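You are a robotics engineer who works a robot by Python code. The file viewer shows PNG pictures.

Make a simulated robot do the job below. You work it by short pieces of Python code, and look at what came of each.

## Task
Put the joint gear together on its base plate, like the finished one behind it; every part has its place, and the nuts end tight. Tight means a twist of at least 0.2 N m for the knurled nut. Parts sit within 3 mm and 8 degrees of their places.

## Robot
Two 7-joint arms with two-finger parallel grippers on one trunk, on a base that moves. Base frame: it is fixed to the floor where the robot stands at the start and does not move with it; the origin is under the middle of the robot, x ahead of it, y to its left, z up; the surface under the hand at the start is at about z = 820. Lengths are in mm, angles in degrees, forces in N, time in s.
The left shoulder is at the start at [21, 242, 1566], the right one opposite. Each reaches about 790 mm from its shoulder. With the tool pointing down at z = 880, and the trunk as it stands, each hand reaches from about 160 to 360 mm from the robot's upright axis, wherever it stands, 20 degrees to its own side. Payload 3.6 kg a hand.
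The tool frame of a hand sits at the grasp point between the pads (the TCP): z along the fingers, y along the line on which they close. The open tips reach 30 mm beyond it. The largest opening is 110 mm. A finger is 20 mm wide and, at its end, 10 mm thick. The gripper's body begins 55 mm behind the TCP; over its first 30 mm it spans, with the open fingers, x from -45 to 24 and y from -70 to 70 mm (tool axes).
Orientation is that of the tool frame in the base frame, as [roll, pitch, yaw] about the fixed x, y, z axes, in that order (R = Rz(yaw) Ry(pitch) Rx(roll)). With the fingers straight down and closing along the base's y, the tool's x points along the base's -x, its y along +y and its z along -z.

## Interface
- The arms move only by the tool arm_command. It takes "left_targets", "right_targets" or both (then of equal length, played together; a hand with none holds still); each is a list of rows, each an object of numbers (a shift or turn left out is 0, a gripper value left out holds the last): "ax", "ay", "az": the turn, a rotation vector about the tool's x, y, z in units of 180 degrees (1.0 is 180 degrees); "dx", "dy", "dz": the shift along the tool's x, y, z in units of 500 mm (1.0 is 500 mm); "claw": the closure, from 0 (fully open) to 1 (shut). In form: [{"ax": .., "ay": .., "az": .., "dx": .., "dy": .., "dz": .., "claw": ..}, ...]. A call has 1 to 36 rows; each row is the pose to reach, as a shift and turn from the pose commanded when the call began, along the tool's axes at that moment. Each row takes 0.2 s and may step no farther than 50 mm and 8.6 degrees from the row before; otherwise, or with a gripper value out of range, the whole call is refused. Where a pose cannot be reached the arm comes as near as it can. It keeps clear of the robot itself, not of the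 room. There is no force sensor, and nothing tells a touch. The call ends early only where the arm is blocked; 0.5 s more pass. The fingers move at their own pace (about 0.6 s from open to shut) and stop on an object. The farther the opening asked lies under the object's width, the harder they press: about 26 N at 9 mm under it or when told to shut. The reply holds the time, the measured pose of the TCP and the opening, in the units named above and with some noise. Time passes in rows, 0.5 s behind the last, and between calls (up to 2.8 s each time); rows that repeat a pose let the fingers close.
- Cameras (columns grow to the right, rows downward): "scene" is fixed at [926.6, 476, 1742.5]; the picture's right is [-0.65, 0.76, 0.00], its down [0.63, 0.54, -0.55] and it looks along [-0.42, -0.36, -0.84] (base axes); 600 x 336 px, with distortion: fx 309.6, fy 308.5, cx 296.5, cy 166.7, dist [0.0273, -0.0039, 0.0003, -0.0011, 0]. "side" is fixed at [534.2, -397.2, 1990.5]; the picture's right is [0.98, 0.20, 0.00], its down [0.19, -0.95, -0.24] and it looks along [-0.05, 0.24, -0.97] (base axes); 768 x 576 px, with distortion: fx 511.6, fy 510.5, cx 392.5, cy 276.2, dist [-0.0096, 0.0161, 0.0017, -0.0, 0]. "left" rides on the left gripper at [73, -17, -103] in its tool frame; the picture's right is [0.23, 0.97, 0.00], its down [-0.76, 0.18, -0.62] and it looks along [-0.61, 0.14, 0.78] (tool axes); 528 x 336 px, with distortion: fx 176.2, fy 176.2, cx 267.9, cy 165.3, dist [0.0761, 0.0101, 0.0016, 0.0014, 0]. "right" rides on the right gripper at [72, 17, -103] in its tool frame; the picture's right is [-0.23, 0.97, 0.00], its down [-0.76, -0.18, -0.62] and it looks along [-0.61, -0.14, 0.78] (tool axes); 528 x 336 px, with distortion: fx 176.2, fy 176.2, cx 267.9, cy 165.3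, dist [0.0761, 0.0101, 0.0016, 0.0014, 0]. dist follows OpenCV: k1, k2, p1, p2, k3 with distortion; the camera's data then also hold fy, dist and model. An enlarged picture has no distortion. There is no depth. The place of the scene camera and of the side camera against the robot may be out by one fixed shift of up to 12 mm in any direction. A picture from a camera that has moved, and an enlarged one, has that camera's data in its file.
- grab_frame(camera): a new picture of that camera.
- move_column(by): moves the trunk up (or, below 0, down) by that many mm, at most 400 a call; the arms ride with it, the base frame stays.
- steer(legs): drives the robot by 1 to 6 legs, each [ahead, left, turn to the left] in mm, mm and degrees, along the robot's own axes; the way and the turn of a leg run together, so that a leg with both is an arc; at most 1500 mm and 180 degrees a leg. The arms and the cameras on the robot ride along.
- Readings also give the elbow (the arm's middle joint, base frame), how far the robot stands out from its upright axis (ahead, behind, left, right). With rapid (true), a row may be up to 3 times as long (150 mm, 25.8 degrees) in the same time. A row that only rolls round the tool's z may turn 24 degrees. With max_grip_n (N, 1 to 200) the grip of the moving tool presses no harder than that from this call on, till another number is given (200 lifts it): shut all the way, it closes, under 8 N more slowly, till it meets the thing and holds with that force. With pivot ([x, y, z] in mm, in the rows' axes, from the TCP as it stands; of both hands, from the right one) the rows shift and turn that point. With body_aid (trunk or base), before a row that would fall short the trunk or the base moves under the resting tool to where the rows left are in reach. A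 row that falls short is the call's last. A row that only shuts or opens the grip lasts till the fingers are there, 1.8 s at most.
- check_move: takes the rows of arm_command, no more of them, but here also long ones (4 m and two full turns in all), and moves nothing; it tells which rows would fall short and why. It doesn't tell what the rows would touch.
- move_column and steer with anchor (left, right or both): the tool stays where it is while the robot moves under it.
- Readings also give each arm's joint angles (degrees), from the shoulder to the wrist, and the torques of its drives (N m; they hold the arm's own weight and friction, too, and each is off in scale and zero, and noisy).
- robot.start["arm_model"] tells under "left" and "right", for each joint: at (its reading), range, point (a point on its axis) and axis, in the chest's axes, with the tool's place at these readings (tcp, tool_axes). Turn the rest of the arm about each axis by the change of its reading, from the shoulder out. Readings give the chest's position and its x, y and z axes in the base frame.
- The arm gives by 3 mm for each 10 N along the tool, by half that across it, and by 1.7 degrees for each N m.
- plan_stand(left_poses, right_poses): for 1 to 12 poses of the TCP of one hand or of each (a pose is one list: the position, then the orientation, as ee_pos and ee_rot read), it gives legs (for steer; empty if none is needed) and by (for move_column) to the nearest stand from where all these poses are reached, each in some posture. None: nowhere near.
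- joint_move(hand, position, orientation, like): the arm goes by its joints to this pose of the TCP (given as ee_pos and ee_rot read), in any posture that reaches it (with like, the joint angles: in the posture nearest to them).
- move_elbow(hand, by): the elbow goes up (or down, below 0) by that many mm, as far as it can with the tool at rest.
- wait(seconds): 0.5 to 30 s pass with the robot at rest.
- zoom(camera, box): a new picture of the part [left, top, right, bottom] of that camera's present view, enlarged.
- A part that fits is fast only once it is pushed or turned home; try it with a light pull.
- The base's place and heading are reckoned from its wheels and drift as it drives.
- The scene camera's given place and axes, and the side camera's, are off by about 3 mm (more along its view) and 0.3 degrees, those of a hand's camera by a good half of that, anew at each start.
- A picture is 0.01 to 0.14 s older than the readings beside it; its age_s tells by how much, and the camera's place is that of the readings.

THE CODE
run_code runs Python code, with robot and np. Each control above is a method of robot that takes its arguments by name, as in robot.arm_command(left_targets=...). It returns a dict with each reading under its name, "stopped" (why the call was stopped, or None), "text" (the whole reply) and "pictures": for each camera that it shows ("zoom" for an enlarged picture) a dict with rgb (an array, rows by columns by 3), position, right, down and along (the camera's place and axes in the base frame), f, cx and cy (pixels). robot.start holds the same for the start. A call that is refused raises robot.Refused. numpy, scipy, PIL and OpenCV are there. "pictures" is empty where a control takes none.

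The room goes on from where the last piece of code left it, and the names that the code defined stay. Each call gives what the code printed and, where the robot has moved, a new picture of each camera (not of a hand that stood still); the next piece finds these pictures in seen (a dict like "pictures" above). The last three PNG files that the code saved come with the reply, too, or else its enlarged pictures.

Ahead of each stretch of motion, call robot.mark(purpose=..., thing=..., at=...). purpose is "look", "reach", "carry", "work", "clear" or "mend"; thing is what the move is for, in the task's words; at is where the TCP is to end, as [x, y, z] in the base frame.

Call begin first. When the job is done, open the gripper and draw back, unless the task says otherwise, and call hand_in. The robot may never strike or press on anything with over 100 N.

Request:
begin()

```text
The code runs in /workdir/runs/start0.
clock: 0.0
left_ee_pos: [401.2, 235.9, 1119.7]
left_ee_rot: [-180.0, -0.1, 179.9]
left_gripper_width: 109.8
left_joint angles: [12.5, -6.2, 5.2, 92.2, 40.3, -130.9, 42.0]
left_joint torques: [11.63, -0.08, -1.73, 6.73, -0.12, 0.19, 0.15]
left_elbow: [117.4, 211.3, 1272.6]
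right_ee_pos: [332.6, -103.5, 1186.8]
right_ee_rot: [179.9, 0.0, 180.0]
right_gripper_width: 110.0
right_joint angles: [77.0, 28.6, -111.5, 110.7, 91.5, -81.7, 111.8]
right_joint torques: [13.3, -1.98, 7.85, 2.4, 0.21, -0.03, 0.15]
right_elbow: [300.0, -366.8, 1489.8]
trunk travel left (down, up): [-679.0, 84.0]
robot x, y, heading: [-4.7, -2.7, -0.1]
stands out: [460.0, 293.0, 305.0, 436.0]
chest position: [0.5, -0.1, 1564.9]
chest axes: [[1.0, 0.0, -0.0021], [0.0, 1.0, 0.0], [0.0021, 0.0, 1.0]]
at 0 s; pictures: scene, right, left, side
```

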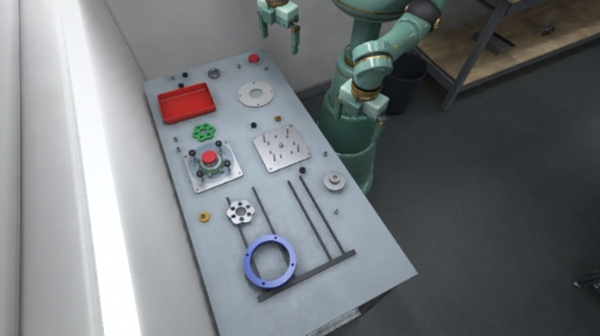

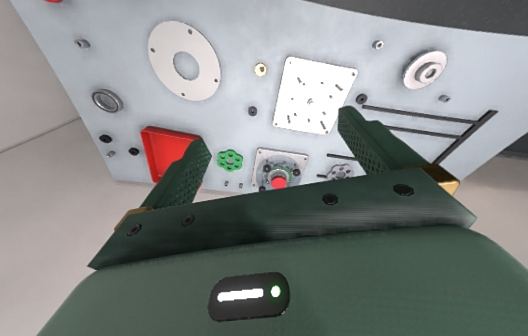

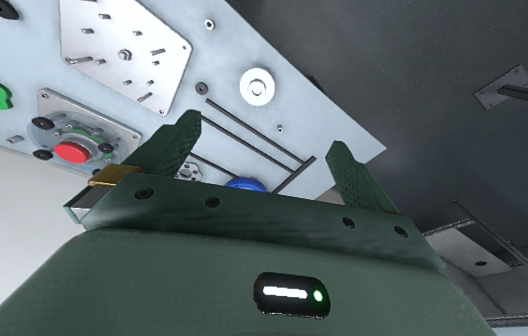

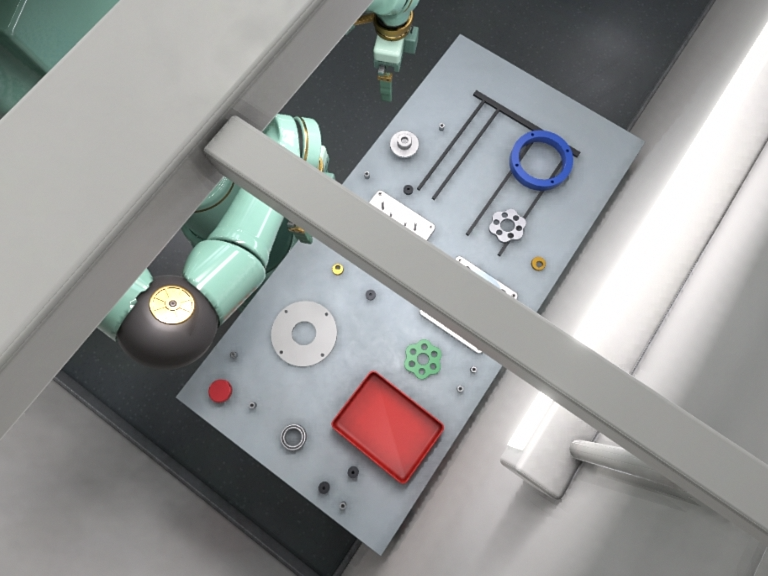

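```python
import json
for k,v in robot.start.items():
    if k=='pictures':
        for c,p in v.items():
            print(c,{kk:(vv if kk!='rgb' else vv.shape) for kk,vv in p.items()})
    else:
        print(k, v)
print(dir(robot))
```

```text
stopped None
text clock: 0.0
left_ee_pos: [401.2, 235.9, 1119.7]
left_ee_rot: [-180.0, -0.1, 179.9]
left_gripper_width: 109.8
left_joint angles: [12.5, -6.2, 5.2, 92.2, 40.3, -130.9, 42.0]
left_joint torques: [11.63, -0.08, -1.73, 6.73, -0.12, 0.19, 0.15]
left_elbow: [117.4, 211.3, 1272.6]
right_ee_pos: [332.6, -103.5, 1186.8]
right_ee_rot: [179.9, 0.0, 180.0]
right_gripper_width: 110.0
right_joint angles: [77.0, 28.6, -111.5, 110.7, 91.5, -81.7, 111.8]
right_joint torques: [13.3, -1.98, 7.85, 2.4, 0.21, -0.03, 0.15]
right_elbow: [300.0, -366.8, 1489.8]
trunk travel left (down, up): [-679.0, 84.0]
robot x, y, heading: [-4.7, -2.7, -0.1]
stands out: [460.0, 293.0, 305.0, 436.0]
chest position: [0.5, -0.1, 1564.9]
chest axes: [[1.0, 0.0, -0.0021], [0.0, 1.0, 0.0], [0.0021, 0.0, 1.0]]
clock 0.0
left_ee_pos [401.2, 235.9, 1119.7]
left_ee_rot [-180.0, -0.1, 179.9]
left_gripper_width 109.8
left_joint angles [12.5, -6.2, 5.2, 92.2, 40.3, -130.9, 42.0]
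left_joint torques [11.63, -0.08, -1.73, 6.73, -0.12, 0.19, 0.15]
left_elbow [117.4, 211.3, 1272.6]
right_ee_pos [332.6, -103.5, 1186.8]
right_ee_rot [179.9, 0.0, 180.0]
right_gripper_width 110.0
right_joint angles [77.0, 28.6, -111.5, 110.7, 91.5, -81.7, 111.8]
right_joint torques [13.3, -1.98, 7.85, 2.4, 0.21, -0.03, 0.15]
right_elbow [300.0, -366.8, 1489.8]
trunk travel left (down, up) [-679.0, 84.0]
robot x, y, heading [-4.7, -2.7, -0.1]
stands out [460.0, 293.0, 305.0, 436.0]
chest position [0.5, -0.1, 1564.9]
chest axes [[1.0, 0.0, -0.0021], [0.0, 1.0, 0.0], [0.0021, 0.0, 1.0]]
scene {'position': array([ 926.6,  476. , 1742.5]), 'right': array([-0.651 ,  0.7591,  0.    ]), 'down': array([ 0.6348,  0.5444, -0.5484]), 'along': array([-0.4163, -0.357 , -0.8362]), 'f': 309.6, 'cx': 296.5, 'cy': 166.7, 'fy': 308.5, 'dist': array([ 0.0273, -0.0039,  0.0003, -0.0011,  0.    ]), 'model': 'radial', 'age_s': 0.088, 'rgb': (336, 600, 3)}
right {'position': array([ 259.7,  -86. , 1288.6]), 'right': array([2.266e-01, 9.740e-01, 8.000e-04]), 'down': array([ 0.762 , -0.1778,  0.6228]), 'along': array([ 0.6068, -0.1405, -0.7823]), 'f': 176.2, 'cx': 267.9, 'cy': 165.3, 'fy': 176.2, 'dist': array([0.0761, 0.0101, 0.0016, 0.0014, 0.    ]), 'model': 'radial', 'age_s': 0.017, 'rgb': (336, 528, 3)}
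left {'position': array([ 330.8,  218.4, 1221.4]), 'right': array([-2.274e-01,  9.738e-01, -8.000e-04]), 'down': array([0.7625, 0.1786, 0.6219]), 'along': array([ 0.6058,  0.1408, -0.783 ]), 'f': 176.2, 'cx': 267.9, 'cy': 165.3, 'fy': 176.2, 'dist': array([0.0761, 0.0101, 0.0016, 0.0014, 0.    ]), 'model': 'radial', 'age_s': 0.042, 'rgb': (336, 528, 3)}
side {'position': array([ 534.2, -397.2, 1990.5]), 'right': array([0.9797, 0.2005, 0.    ]), 'down': array([ 0.1946, -0.9508, -0.241 ]), 'along': array([-0.0483,  0.2361, -0.9705]), 'f': 511.6, 'cx': 392.5, 'cy': 276.2, 'fy': 510.5, 'dist': array([-0.0096,  0.0161,  0.0017, -0.    ,  0.    ]), 'model': 'radial', 'age_s': 0.112, 'rgb': (576, 768, 3)}
arm_model {'left': {'at': [12.46, -6.17, 5.2, 92.17, 40.27, -130.91, 42.04], 'range': [[-66.0, 170.0], [-23.0, 147.0], [-147.0, 147.0], [2.0, 144.0], [-164.0, 164.0], [-164.0, 164.0], [-172.0, 172.0]], 'point': [[19.4, 173.7, 0.3], [19.4, 241.7, 0.3], [39.6, 231.7, -90.6], [114.9, 210.8, -296.6], [211.2, 216.5, -302.3], [400.3, 234.9, -254.9], [400.4, 234.9, -309.9]], 'axis': [[0.0, -1.0, 0.0], [0.9764, 0.0, 0.2161], [-0.2149, 0.1075, 0.9707], [0.0654, -0.9901, 0.1241], [-0.9656, -0.0941, -0.2423], [-0.5806, -0.6431, 0.4994], [-0.0015, 0.0001, 1.0]], 'slides': [False, False, False, False, False, False, False], 'tcp': [400.6, 234.9, -444.9], 'tool_axes': [[-1.0, 0.0, -0.0015], [0.0, 1.0, -0.0001], [0.0015, -0.0001, -1.0]]}, 'right': {'at': [77.01, 28.61, -111.53, 110.7, 91.51, -81.74, 111.79], 'range': [[-66.0, 170.0], [-23.0, 147.0], [-147.0, 147.0], [2.0, 144.0], [-164.0, 164.0], [-164.0, 164.0], [-172.0, 172.0]], 'point': [[19.4, -173.7, 0.3], [19.4, -241.7, 0.3], [99.5, -286.5, -18.2], [296.6, -367.3, -74.6], [326.0, -285.9, -117.7], [331.3, -103.1, -187.9], [331.4, -103.2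, -242.9]], 'axis': [[0.0, -1.0, 0.0], [-0.2245, 0.0, -0.9745], [0.8555, -0.4788, -0.197], [0.38, 0.3221, 0.8671], [0.0267, 0.9332, -0.3584], [0.805, 0.3215, -0.4986], [0.0022, -0.0005, -1.0]], 'slides': [False, False, False, False, False, False, False], 'tcp': [331.7, -103.2, -377.9], 'tool_axes': [[-1.0, -0.0005, -0.0022], [-0.0005, 1.0, -0.0005], [0.0022, -0.0005, -1.0]]}}
['Refused', '__class__', '__delattr__', '__dict__', '__dir__', '__doc__', '__eq__', '__firstlineno__', '__format__', '__ge__', '__getattr__', '__getattribute__', '__getstate__', '__gt__', '__hash__', '__init__', '__init_subclass__', '__le__', '__lt__', '__module__', '__ne__', '__new__', '__reduce__', '__reduce_ex__', '__repr__', '__setattr__', '__sizeof__', '__static_attributes__', '__str__', '__subclasshook__', '__weakref__', '_answer', '_n', 'start']
at 0 s; pictures: none, as the robot has not moved
```

```python
from PIL import Image
import cv2, os
def save(p,name,scale=1):
    im=p['rgb'] if isinstance(p,dict) else p
    im=np.ascontiguousarray(im).astype(np.uint8)
    if scale!=1: im=cv2.resize(im,None,fx=scale,fy=scale,interpolation=cv2.INTER_CUBIC)
    Image.fromarray(im).save(name)
Z={}
def zm(cam,box,name=None,scale=1):
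    r=robot.zoom(camera=cam,box=[int(b) for b in box])
    p=r['pictures']['zoom']
    if name:
        Z[name]=p
        save(p,name+'.png',scale)
    return p
p=zm('scene',[175,130,255,200],'z_fin')
print({k:(v if k!='rgb' else v.shape) for k,v in p.items()})
p=zm('scene',[245,115,325,185],'z_base')
p=zm('scene',[140,40,420,330],'z_all')
print({k:(v if k!='rgb' else v.shape) for k,v in p.items()})
```

```text
{'position': array([ 926.6,  476. , 1742.5]), 'right': array([-0.651 ,  0.7591,  0.    ]), 'down': array([ 0.6348,  0.5444, -0.5484]), 'along': array([-0.4163, -0.357 , -0.8362]), 'f': 1466.0, 'cx': 684.1, 'cy': 174.0, 'age_s': 0.088, 'rgb': (332, 600, 3)}
{'position': array([ 926.6,  476. , 1742.5]), 'right': array([-0.651 ,  0.7591,  0.    ]), 'down': array([ 0.6348,  0.5444, -0.5484]), 'along': array([-0.4163, -0.357 , -0.8362]), 'f': 355.4, 'cx': 318.3, 'cy': 145.2, 'age_s': 0.088, 'rgb': (332, 600, 3)}
at 0 s; pictures: z_fin.png, z_base.png, z_all.png
```

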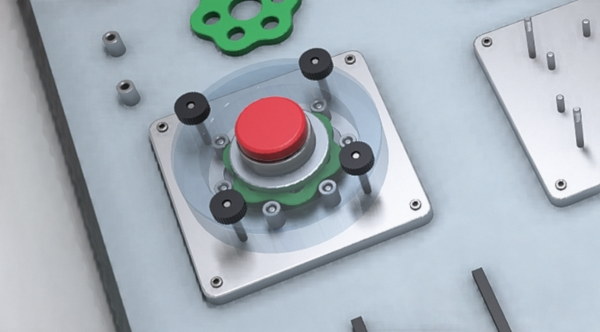

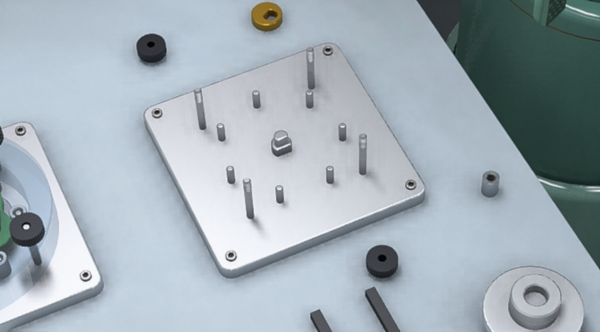

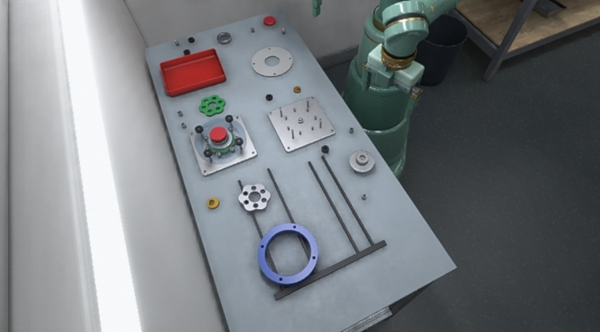

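```python
p=zm('scene',[185,143,245,177],'z_fin',2)
p=zm('scene',[215,190,300,238],'z_b',2)
p=zm('scene',[230,225,360,298],'z_c',2)
```

```text
at 0 s; pictures: z_fin.png, z_b.png, z_c.png
```

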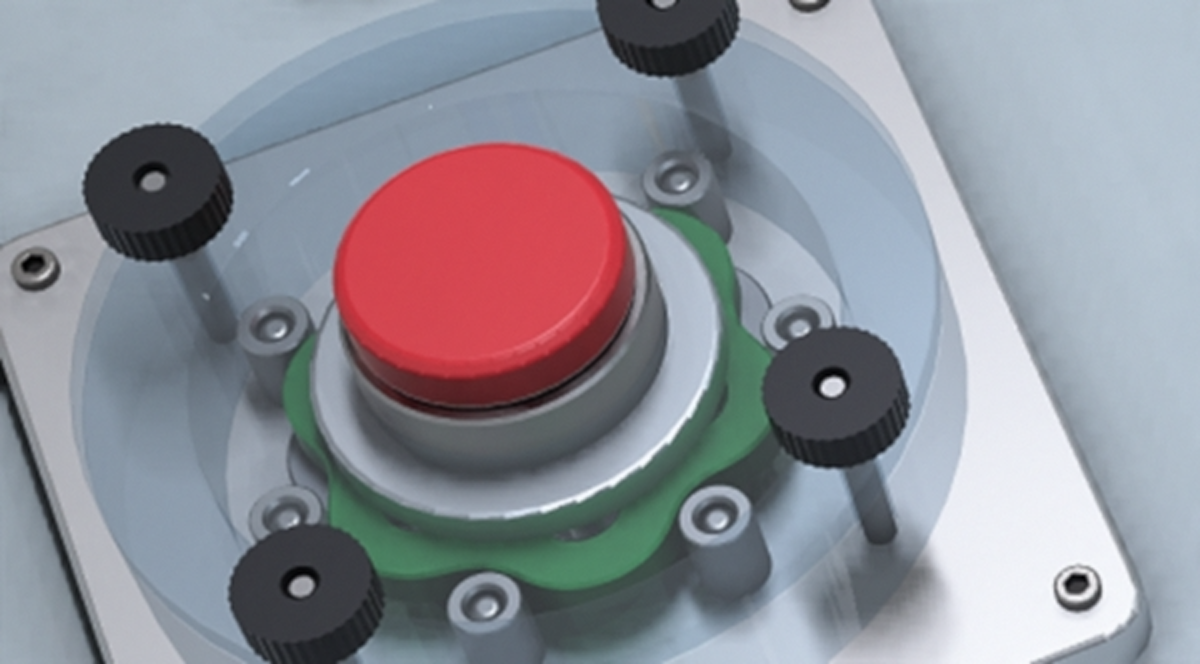

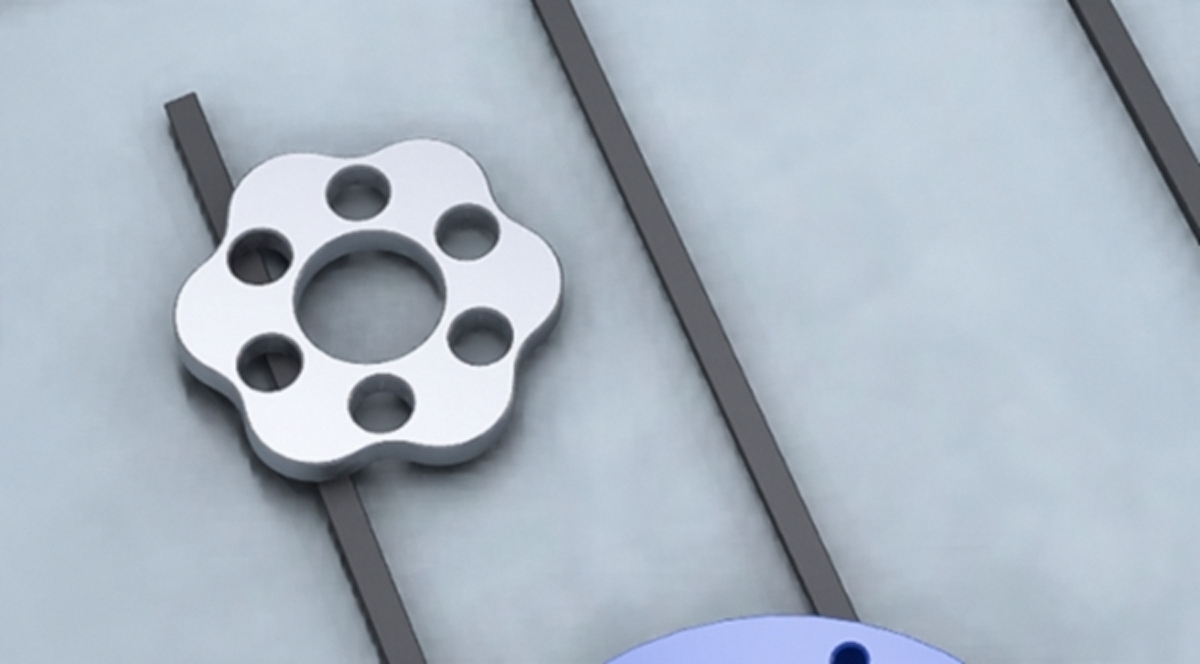

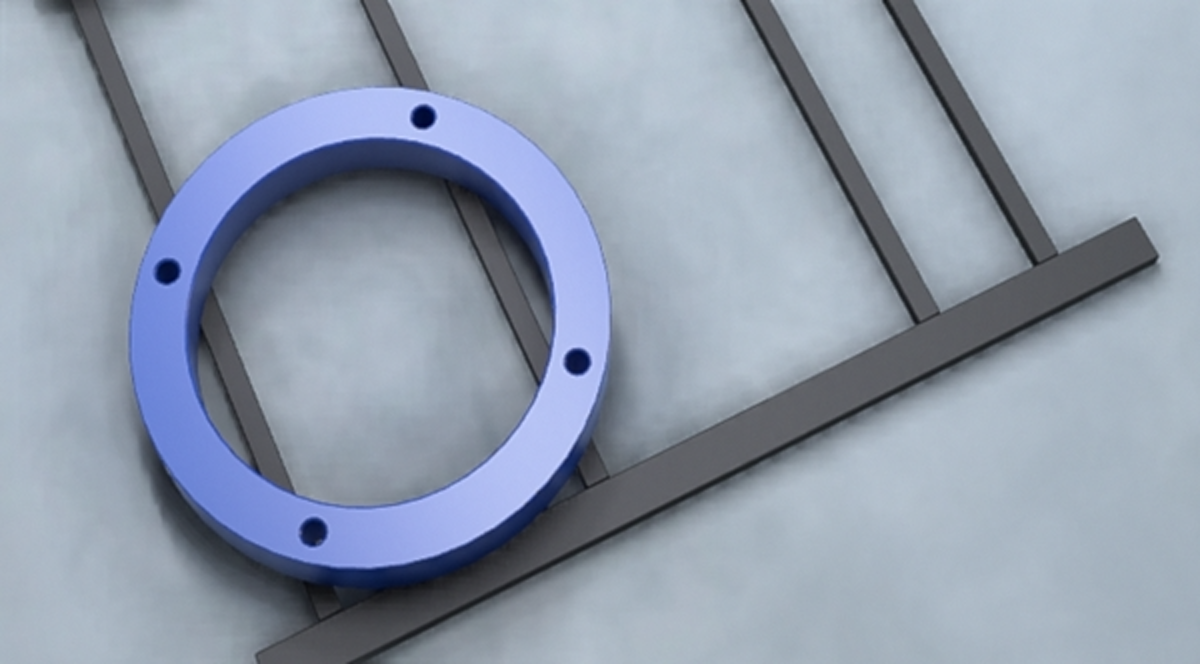

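```python
p=zm('side',[340,110,500,230],'z_a')
p=zm('side',[450,100,650,290],'z_b')
p=zm('side',[180,340,420,520],'z_c')
```

```text
at 0 s; pictures: z_a.png, z_b.png, z_c.png
```

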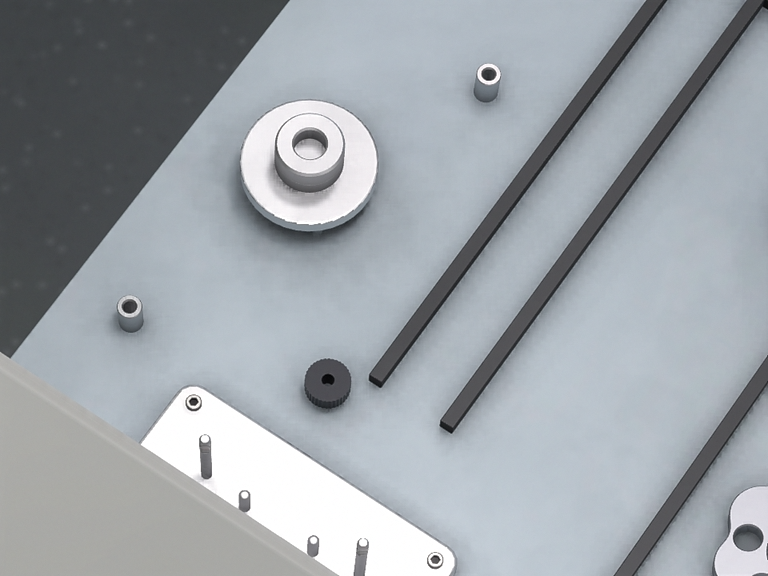

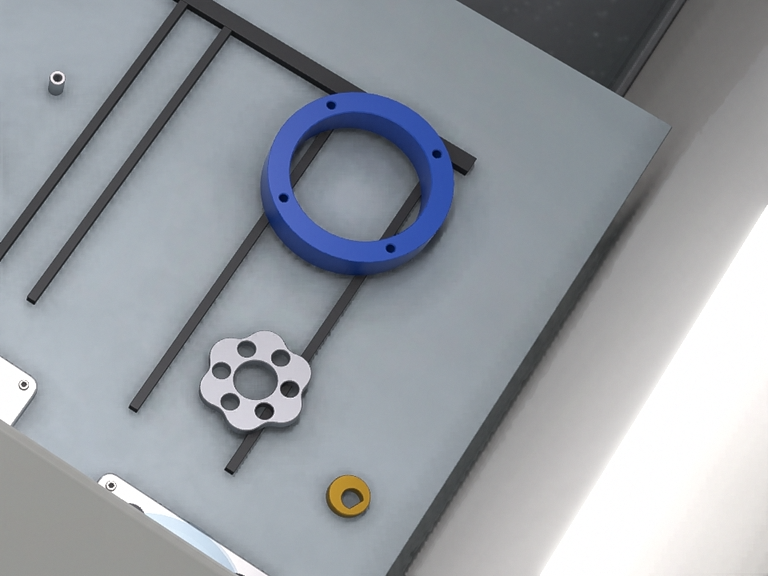

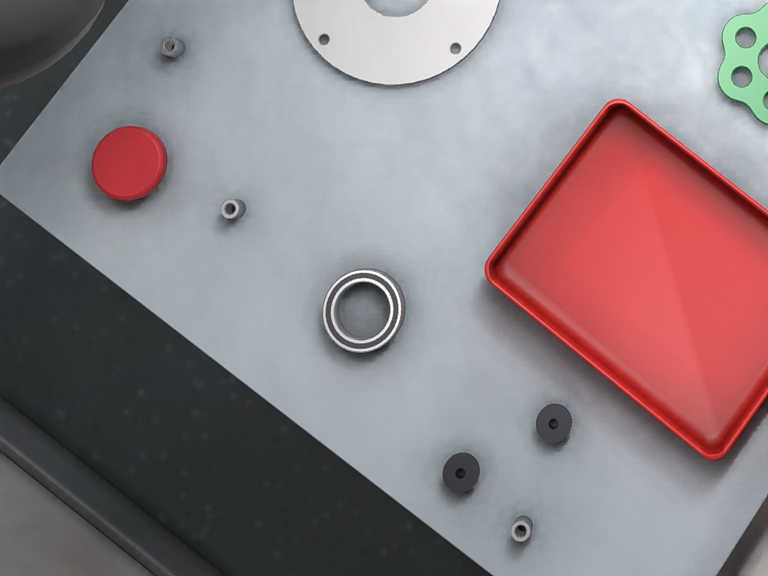

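```python
import time
p=zm('side',[260,250,388,346],'z_a')
p=zm('side',[380,310,508,406],'z_b')
p=zm('side',[470,195,598,291],'z_c')
```

```text
at 0 s; pictures: z_a.png, z_b.png, z_c.png
```

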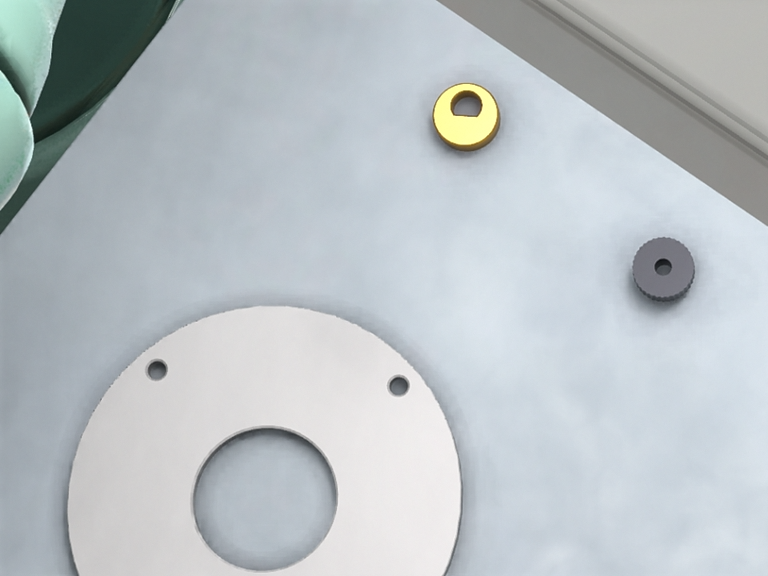

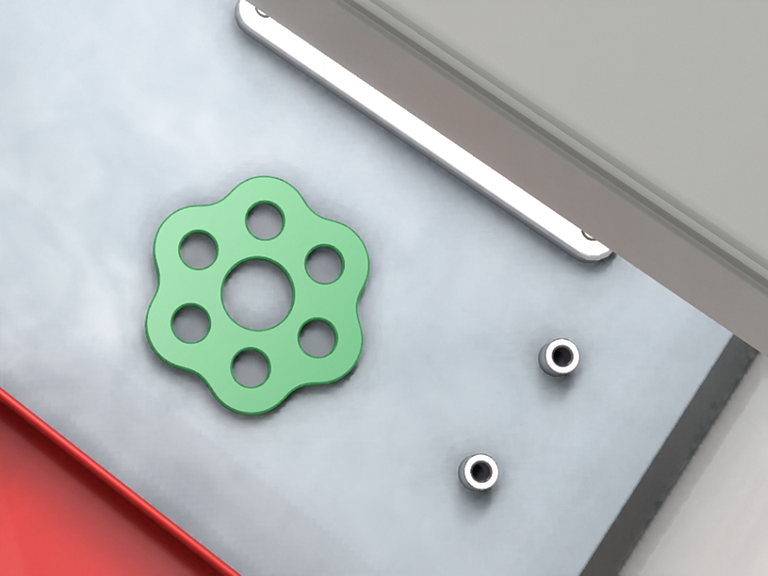

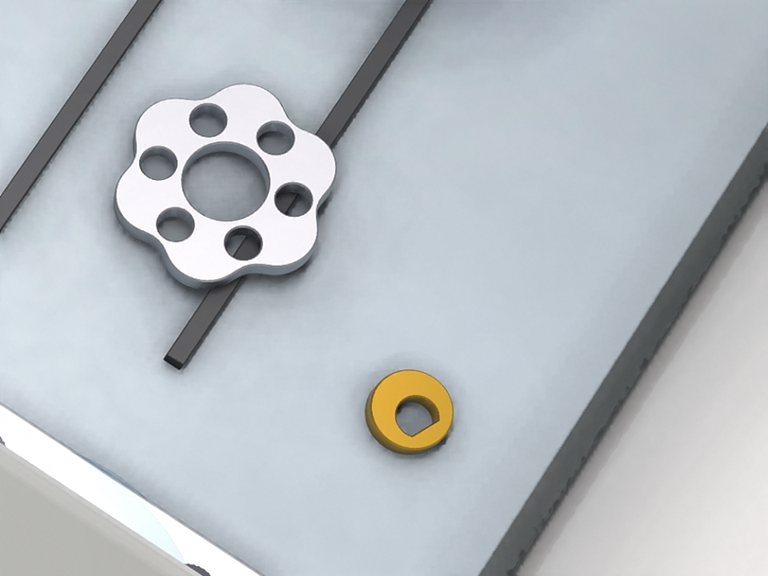

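```python
p=zm('right',[236,140,324,196],'z_a',2)
p=zm('left',[20,85,152,169],'z_b',2)
p=zm('left',[50,0,210,120],'z_c',2)
```

```text
at 0 s; pictures: z_a.png, z_b.png, z_c.png
```

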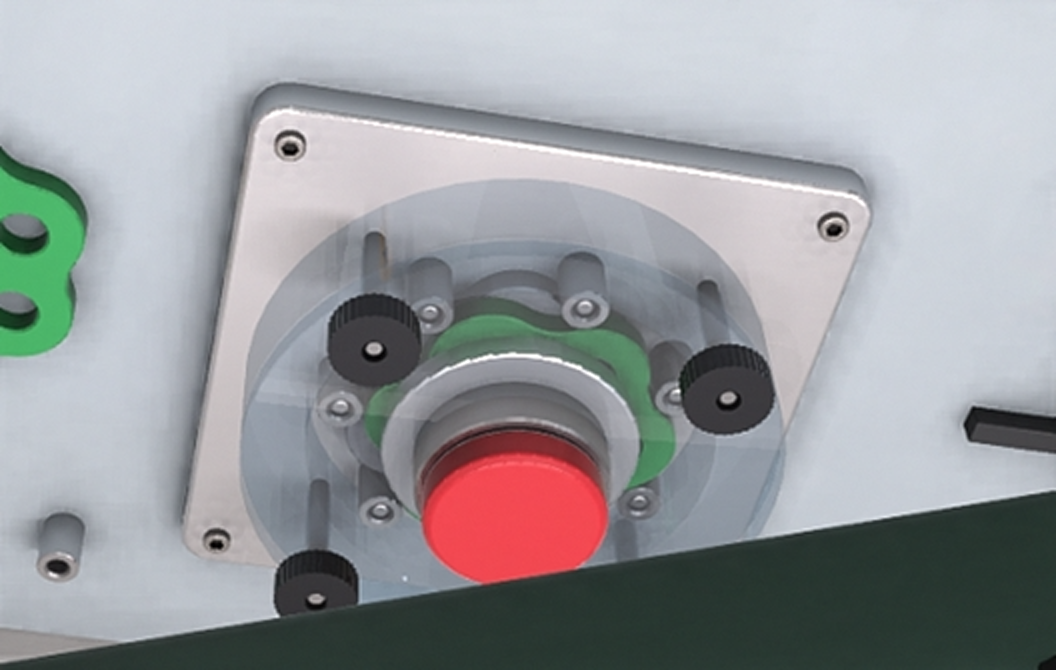

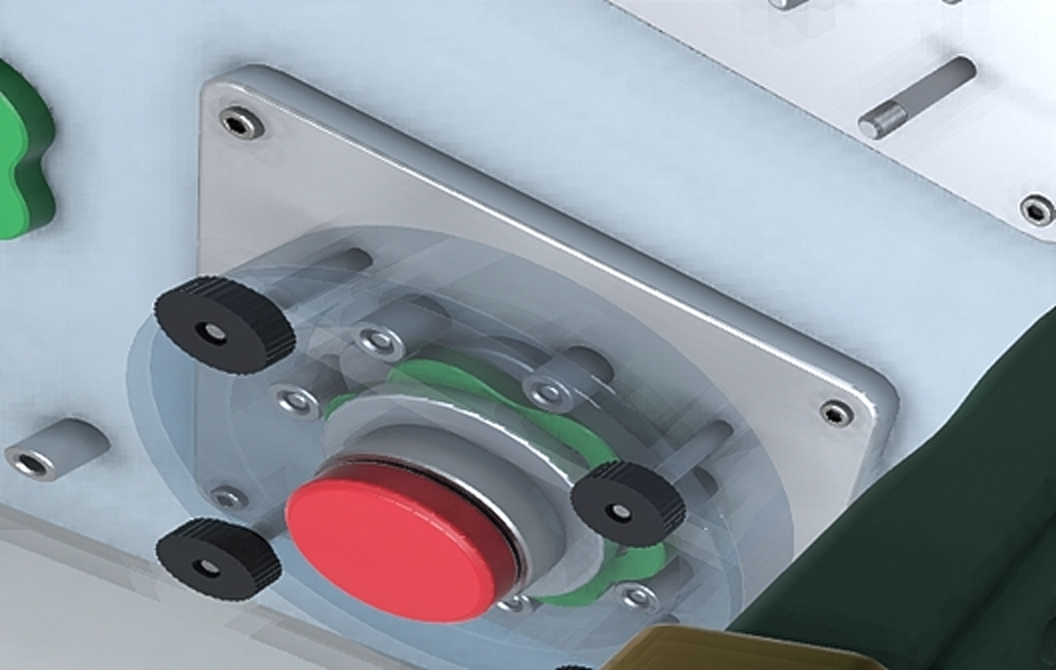

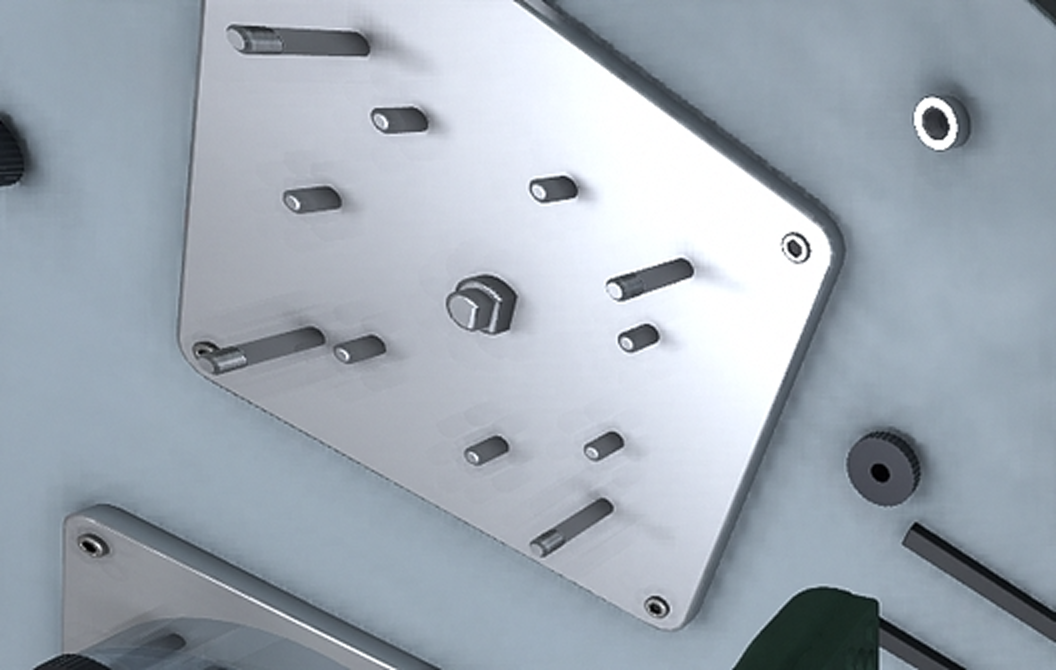

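```python
from scipy.spatial.transform import Rotation as Rot
from scipy.optimize import least_squares
import pickle
np.set_printoptions(precision=2,suppress=True,linewidth=150)
def proj(p,X):
    X=np.asarray(X,float)
    d=X-p['position']
    x=d@p['right']; y=d@p['down']; z=d@p['along']
    x=x/z;y=y/z
    if 'dist' in p and p['dist'] is not None:
        k1,k2,p1,p2,k3=p['dist']; r2=x*x+y*y
        f=1+k1*r2+k2*r2*r2+k3*r2**3
        x,y=x*f+2*p1*x*y+p2*(r2+2*x*x), y*f+p1*(r2+2*y*y)+2*p2*x*y
    return np.stack([p['f']*x+p['cx'],p.get('fy',p['f'])*y+p['cy']],-1)
def ray(p,uv):
    uv=np.asarray(uv,float)
    x=(uv[...,0]-p['cx'])/p['f']; y=(uv[...,1]-p['cy'])/p.get('fy',p['f'])
    if 'dist' in p and p['dist'] is not None:
        k1,k2,p1,p2,k3=p['dist']; x0,y0=x,y
        for i in range(30):
            r2=x*x+y*y; f=1+k1*r2+k2*r2*r2+k3*r2**3
            x,y=(x0-2*p1*x*y-p2*(r2+2*x*x))/f,(y0-p1*(r2+2*y*y)-2*p2*x*y)/f
    d=x[...,None]*p['right']+y[...,None]*p['down']+p['along']
    return d/np.linalg.norm(d,axis=-1,keepdims=True)
def onz(p,uv,z):
    d=ray(p,uv); t=(z-p['position'][2])/d[...,2]
    return p['position']+d*t[...,None]
def tri(obs):
    A=np.zeros((3,3));b=np.zeros(3)
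    for p,uv in obs:
        d=ray(p,uv);M=np.eye(3)-np.outer(d,d);A+=M;b+=M@p['position']
    X=np.linalg.solve(A,b)
    return X,[np.linalg.norm(np.cross(X-p['position'],ray(p,uv))) for p,uv in obs]
def rect(p,c,half,z,s=4,hy=None):
    # top view: picture up = +x, picture left = +y
    hy=hy or half
    n=int(2*half*s); m=int(2*hy*s)
    xs=c[0]+half-(np.arange(n)+.5)/s; ys=c[1]+hy-(np.arange(m)+.5)/s
    X=np.stack(list(np.meshgrid(xs,ys,indexing='ij'))+[np.full((n,m),z)],-1)
    uv=proj(p,X).astype(np.float32)
    return cv2.remap(np.ascontiguousarray(p['rgb']).astype(np.uint8),uv[...,0],uv[...,1],cv2.INTER_CUBIC)
S0=robot.start['pictures']
ims=[]
for c in ['side','scene']:
    im=rect(S0[c],[550,-50],600,820,0.8,650)
    for x in range(0,1200,100):
        r=int((1150-x)*.8); cv2.line(im,(0,r),(im.shape[1],r),(255,255,0),1); cv2.putText(im,str(x),(2,r-2),0,.4,(255,0,0),1)
    for y in range(-700,700,100):
        r=int((600-y)*.8); cv2.line(im,(r,0),(r,im.shape[0]),(255,255,0),1); cv2.putText(im,str(y),(r+2,12),0,.4,(255,0,0),1)
    save(im,'map_'+c+'.png')
```

```text
at 0 s; pictures: map_side.png, map_scene.png
```

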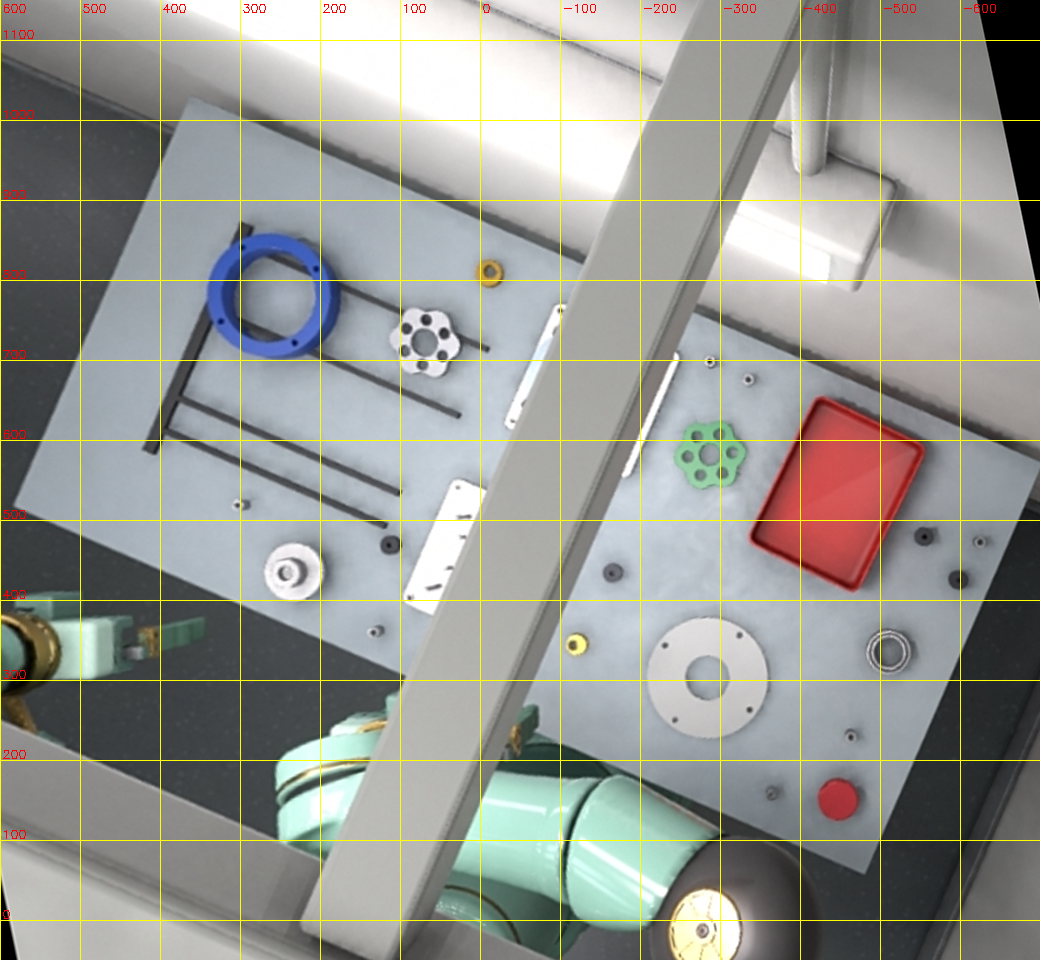

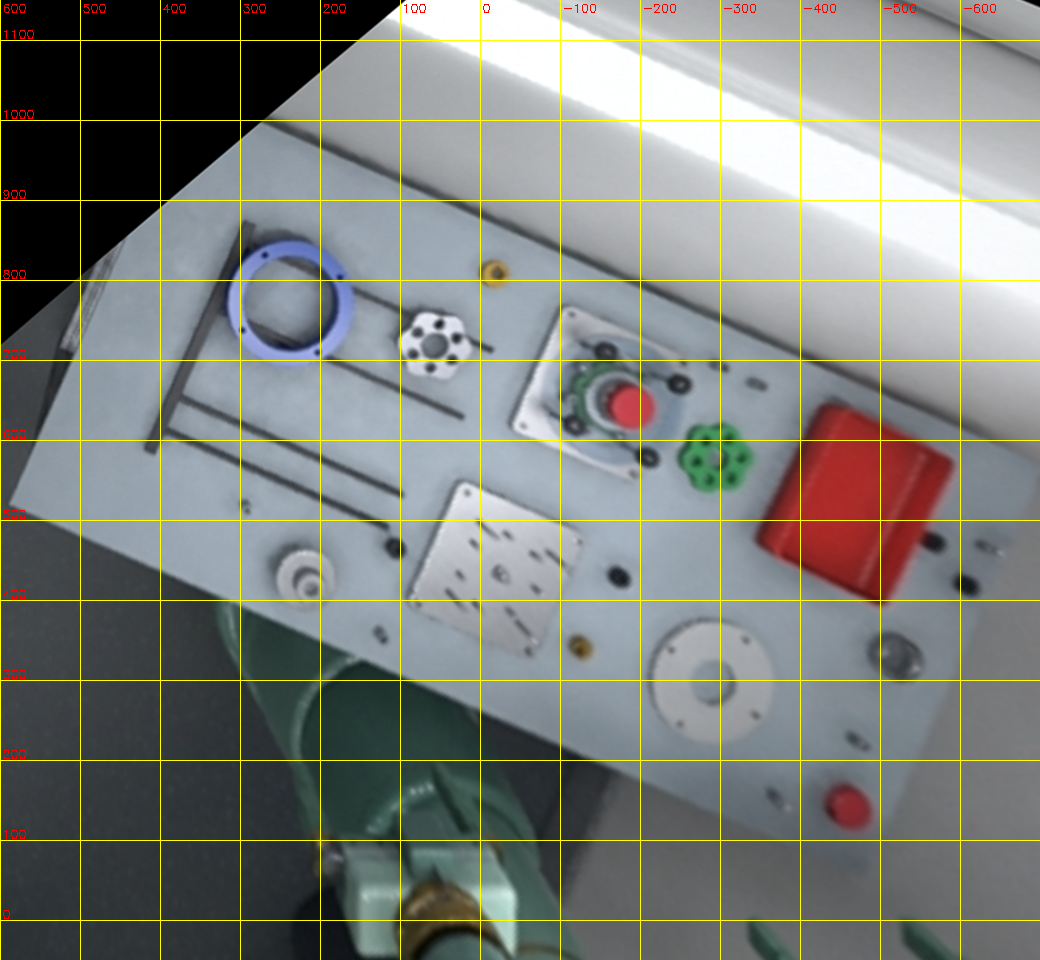

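```python
SZ={'scene':(600,336),'side':(768,576),'left':(528,336),'right':(528,336)}
CUR=dict(S0)
def zat(cam,X,k=6,base=None):
    p=base or CUR[cam]
    u,v=proj(p,X); W,H=SZ[cam]; w=W/k;h=H/k
    l=int(round(min(max(u-w/2,0),W-w))); t=int(round(min(max(v-h/2,0),H-h)))
    return robot.zoom(camera=cam,box=[l,t,int(min(W,l+round(w))),int(min(H,t+round(h)))])['pictures']['zoom']
def crop(p,X,r,out=400):
    # crop round 3D point X of radius r mm
    u,v=proj(p,X); d=np.dot(np.asarray(X)-p['position'],p['along']); R=r*p['f']/d
    s=out/(2*R)
    M=np.array([[s,0,out/2-s*u],[0,s,out/2-s*v]])
    return cv2.warpAffine(np.ascontiguousarray(p['rgb']).astype(np.uint8),M,(out,out),flags=cv2.INTER_CUBIC)
def grid(ims,n):
    h=max(i.shape[0] for i in ims);w=max(i.shape[1] for i in ims)
    rows=(len(ims)+n-1)//n
    G=np.zeros((rows*h,n*w,3),np.uint8)
    for k,i in enumerate(ims):
        G[(k//n)*h:(k//n)*h+i.shape[0],(k%n)*w:(k%n)*w+i.shape[1]]=i
    return G
def vis(cam,X):
    p=CUR[cam];
    if np.dot(np.asarray(X)-p['position'],p['along'])<=0: return False
    u,v=proj(p,X); return 0<u<SZ[cam][0] and 0<v<SZ[cam][1]
items={'cover':([303,-285,822],90),'flange':([432,228,835],50),'cap':([150,-450,830],40),'bearing':([335,-512,825],40)}
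ims=[]
for n,(X,r) in items.items():
    for c in ['side','scene','right','left']:
        if vis(c,X):
            k=6 if r<60 or c in('side','scene') else 4
            p=zat(c,X,k); Z[n,c]=p; im=crop(p,X,r,380)
        else: im=np.zeros((380,380,3),np.uint8)
        ims.append(im)
save(grid(ims[:8],4),'a.png');save(grid(ims[8:],4),'b.png')
```

```text
at 0 s; pictures: a.png, b.png
```

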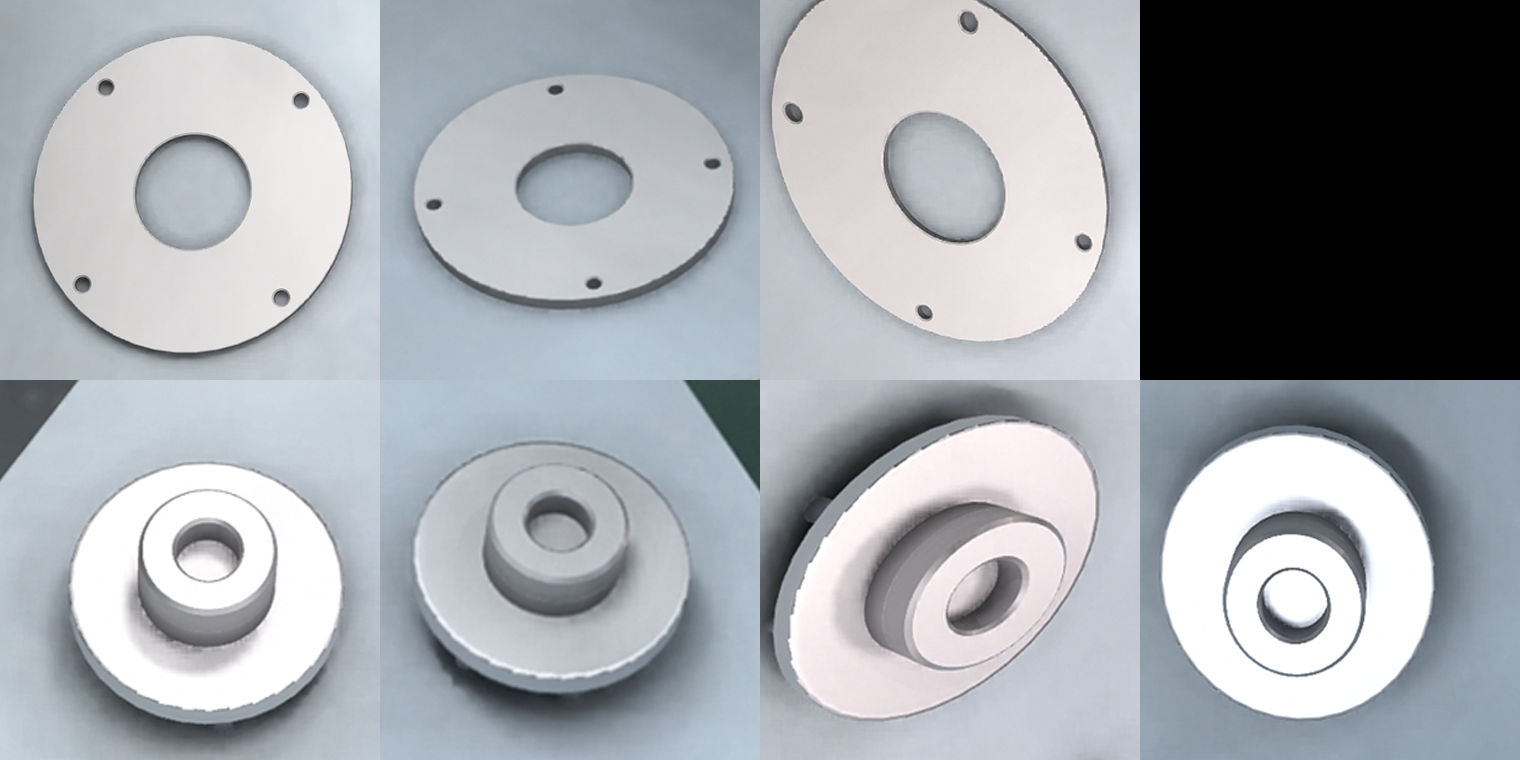

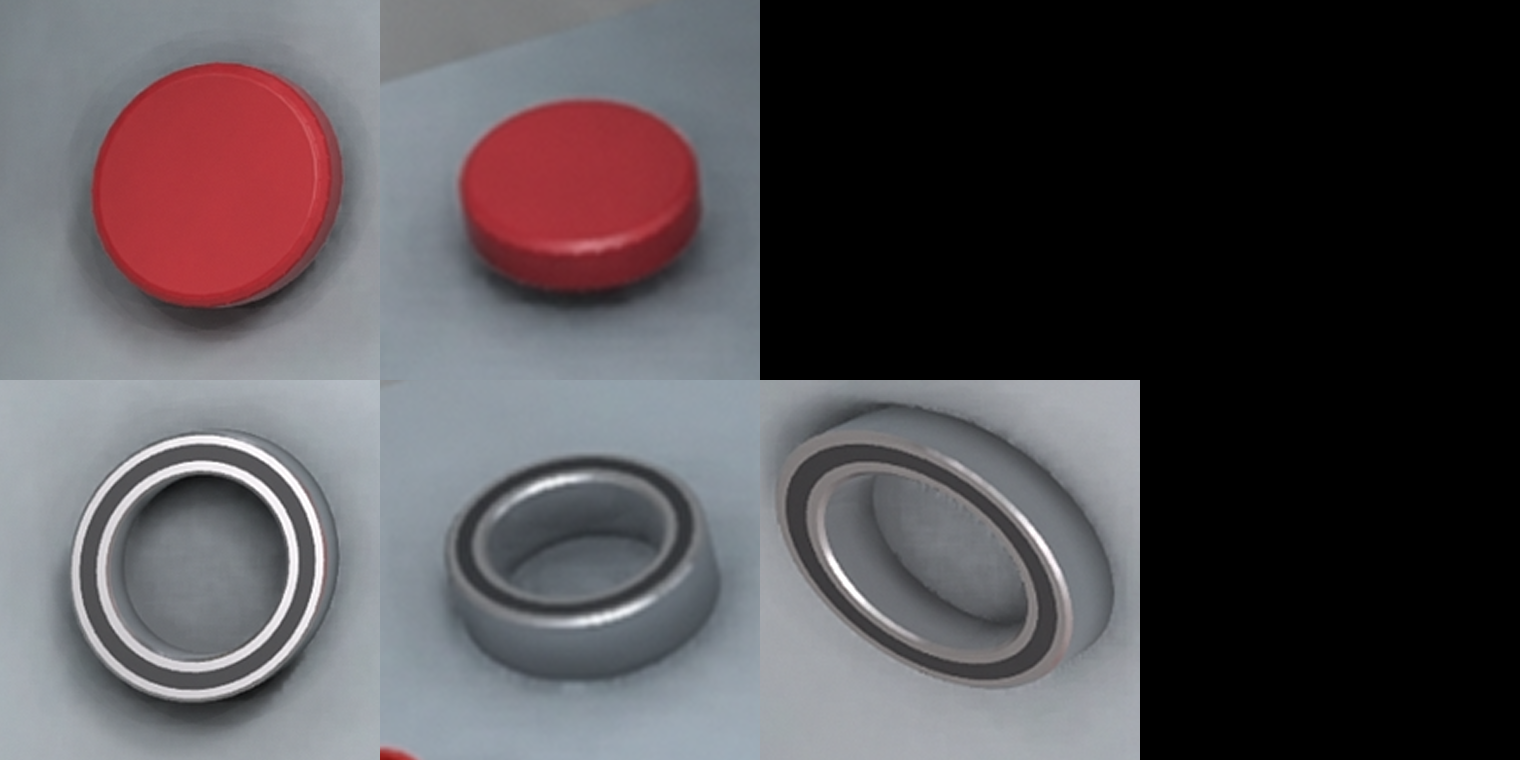

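```python
t0=time.time()
TILES={}
def tiles(cam,box,k=6,ov=0.25):
    W,H=SZ[cam]; w=int(round(W/k));h=int(round(H/k)); out=[]
    l,t,r,b=box
    nx=max(1,int(np.ceil((r-l-w)/(w*(1-ov))))+1); ny=max(1,int(np.ceil((b-t-h)/(h*(1-ov))))+1)
    for y in np.linspace(t,b-h,ny):
        for x in np.linspace(l,r-w,nx):
            x_=int(round(x));y_=int(round(y))
            out.append(robot.zoom(camera=cam,box=[x_,y_,x_+w,y_+h])['pictures']['zoom'])
    return out
TILES['scene']=tiles('scene',[140,45,370,310])
print(len(TILES['scene']),time.time()-t0)
TILES['side']=tiles('side',[190,80,600,530])
print(len(TILES['side']),time.time()-t0)
```

```text
18 13.735481023788452
24 48.14481019973755
at 0 s; pictures: 068_zoom.png, 069_zoom.png, 070_zoom.png
```

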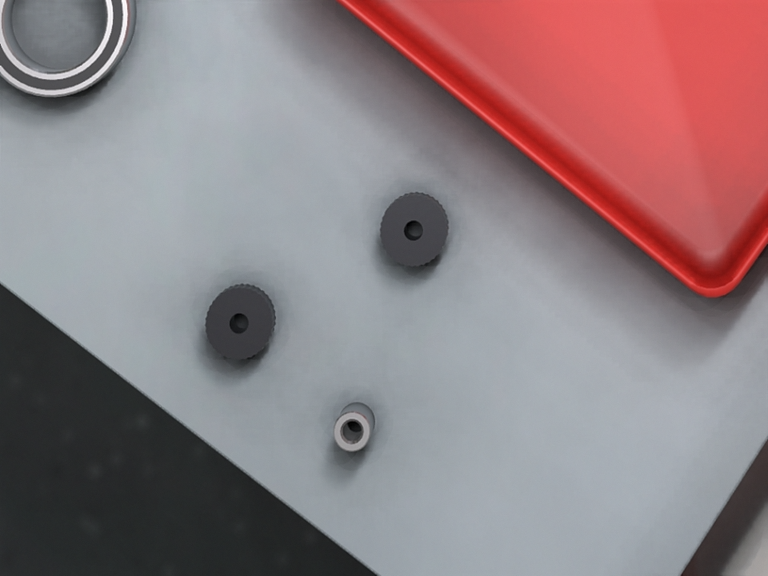

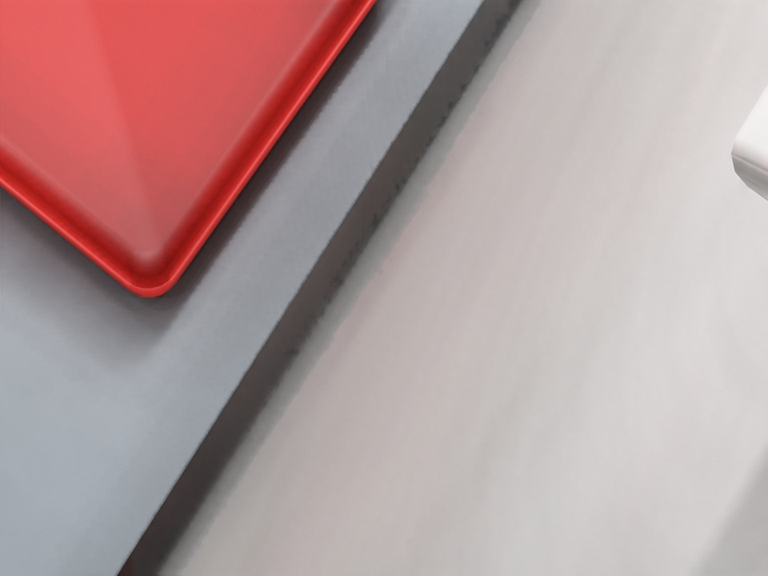

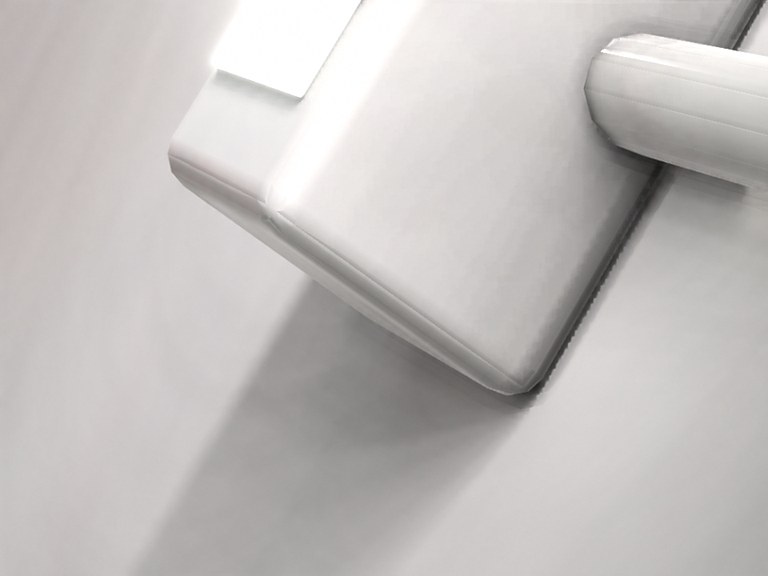

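```python
t0=time.time()
TILES['right']=tiles('right',[60,10,470,200])
print(len(TILES['right']),time.time()-t0)
TILES['left']=tiles('left',[0,0,310,200])
print(len(TILES['left']),time.time()-t0)
for c in TILES: print(c,[ (round(p['f']),p['rgb'].shape[:2]) for p in TILES[c][:8]], TILES[c][0]['position'],TILES[c][-1]['position'], np.std([p['position'] for p in TILES[c]],axis=0), np.std([p['along'] for p in TILES[c]],axis=0)*1000)
```

```text
30 19.54933738708496
25 36.2503387928009
scene [(1830, (332, 600)), (1835, (332, 600)), (1838, (332, 600)), (1833, (332, 600)), (1830, (332, 600)), (1833, (332, 600)), (1833, (332, 600)), (1830, (332, 600))] [ 926.6  476.  1742.5] [ 926.6  476.  1742.5] [0. 0. 0.] [0. 0. 0.]
side [(3043, (576, 768)), (3045, (576, 768)), (3045, (576, 768)), (3043, (576, 768)), (3051, (576, 768)), (3056, (576, 768)), (3053, (576, 768)), (3051, (576, 768))] [ 534.2 -397.2 1990.5] [ 534.2 -397.2 1990.5] [0. 0. 0.] [0. 0. 0.]
right [(1092, (335, 528)), (1105, (335, 528)), (1094, (335, 528)), (1094, (335, 528)), (1105, (335, 528)), (1090, (335, 528)), (1077, (335, 528)), (1077, (335, 528))] [ 259.7  -86.  1288.6] [ 259.7  -86.  1288.6] [0. 0. 0.] [0. 0. 0.]
left [(1105, (335, 528)), (1098, (335, 528)), (1109, (335, 528)), (1108, (335, 528)), (1091, (335, 528)), (1100, (335, 528)), (1079, (335, 528)), (1079, (335, 528))] [ 330.8  218.4 1221.4] [ 330.8  218.4 1221.4] [0. 0. 0.] [0. 0. 0.]
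at 0 s; pictures: 123_zoom.png, 124_zoom.png, 125_zoom.png
```

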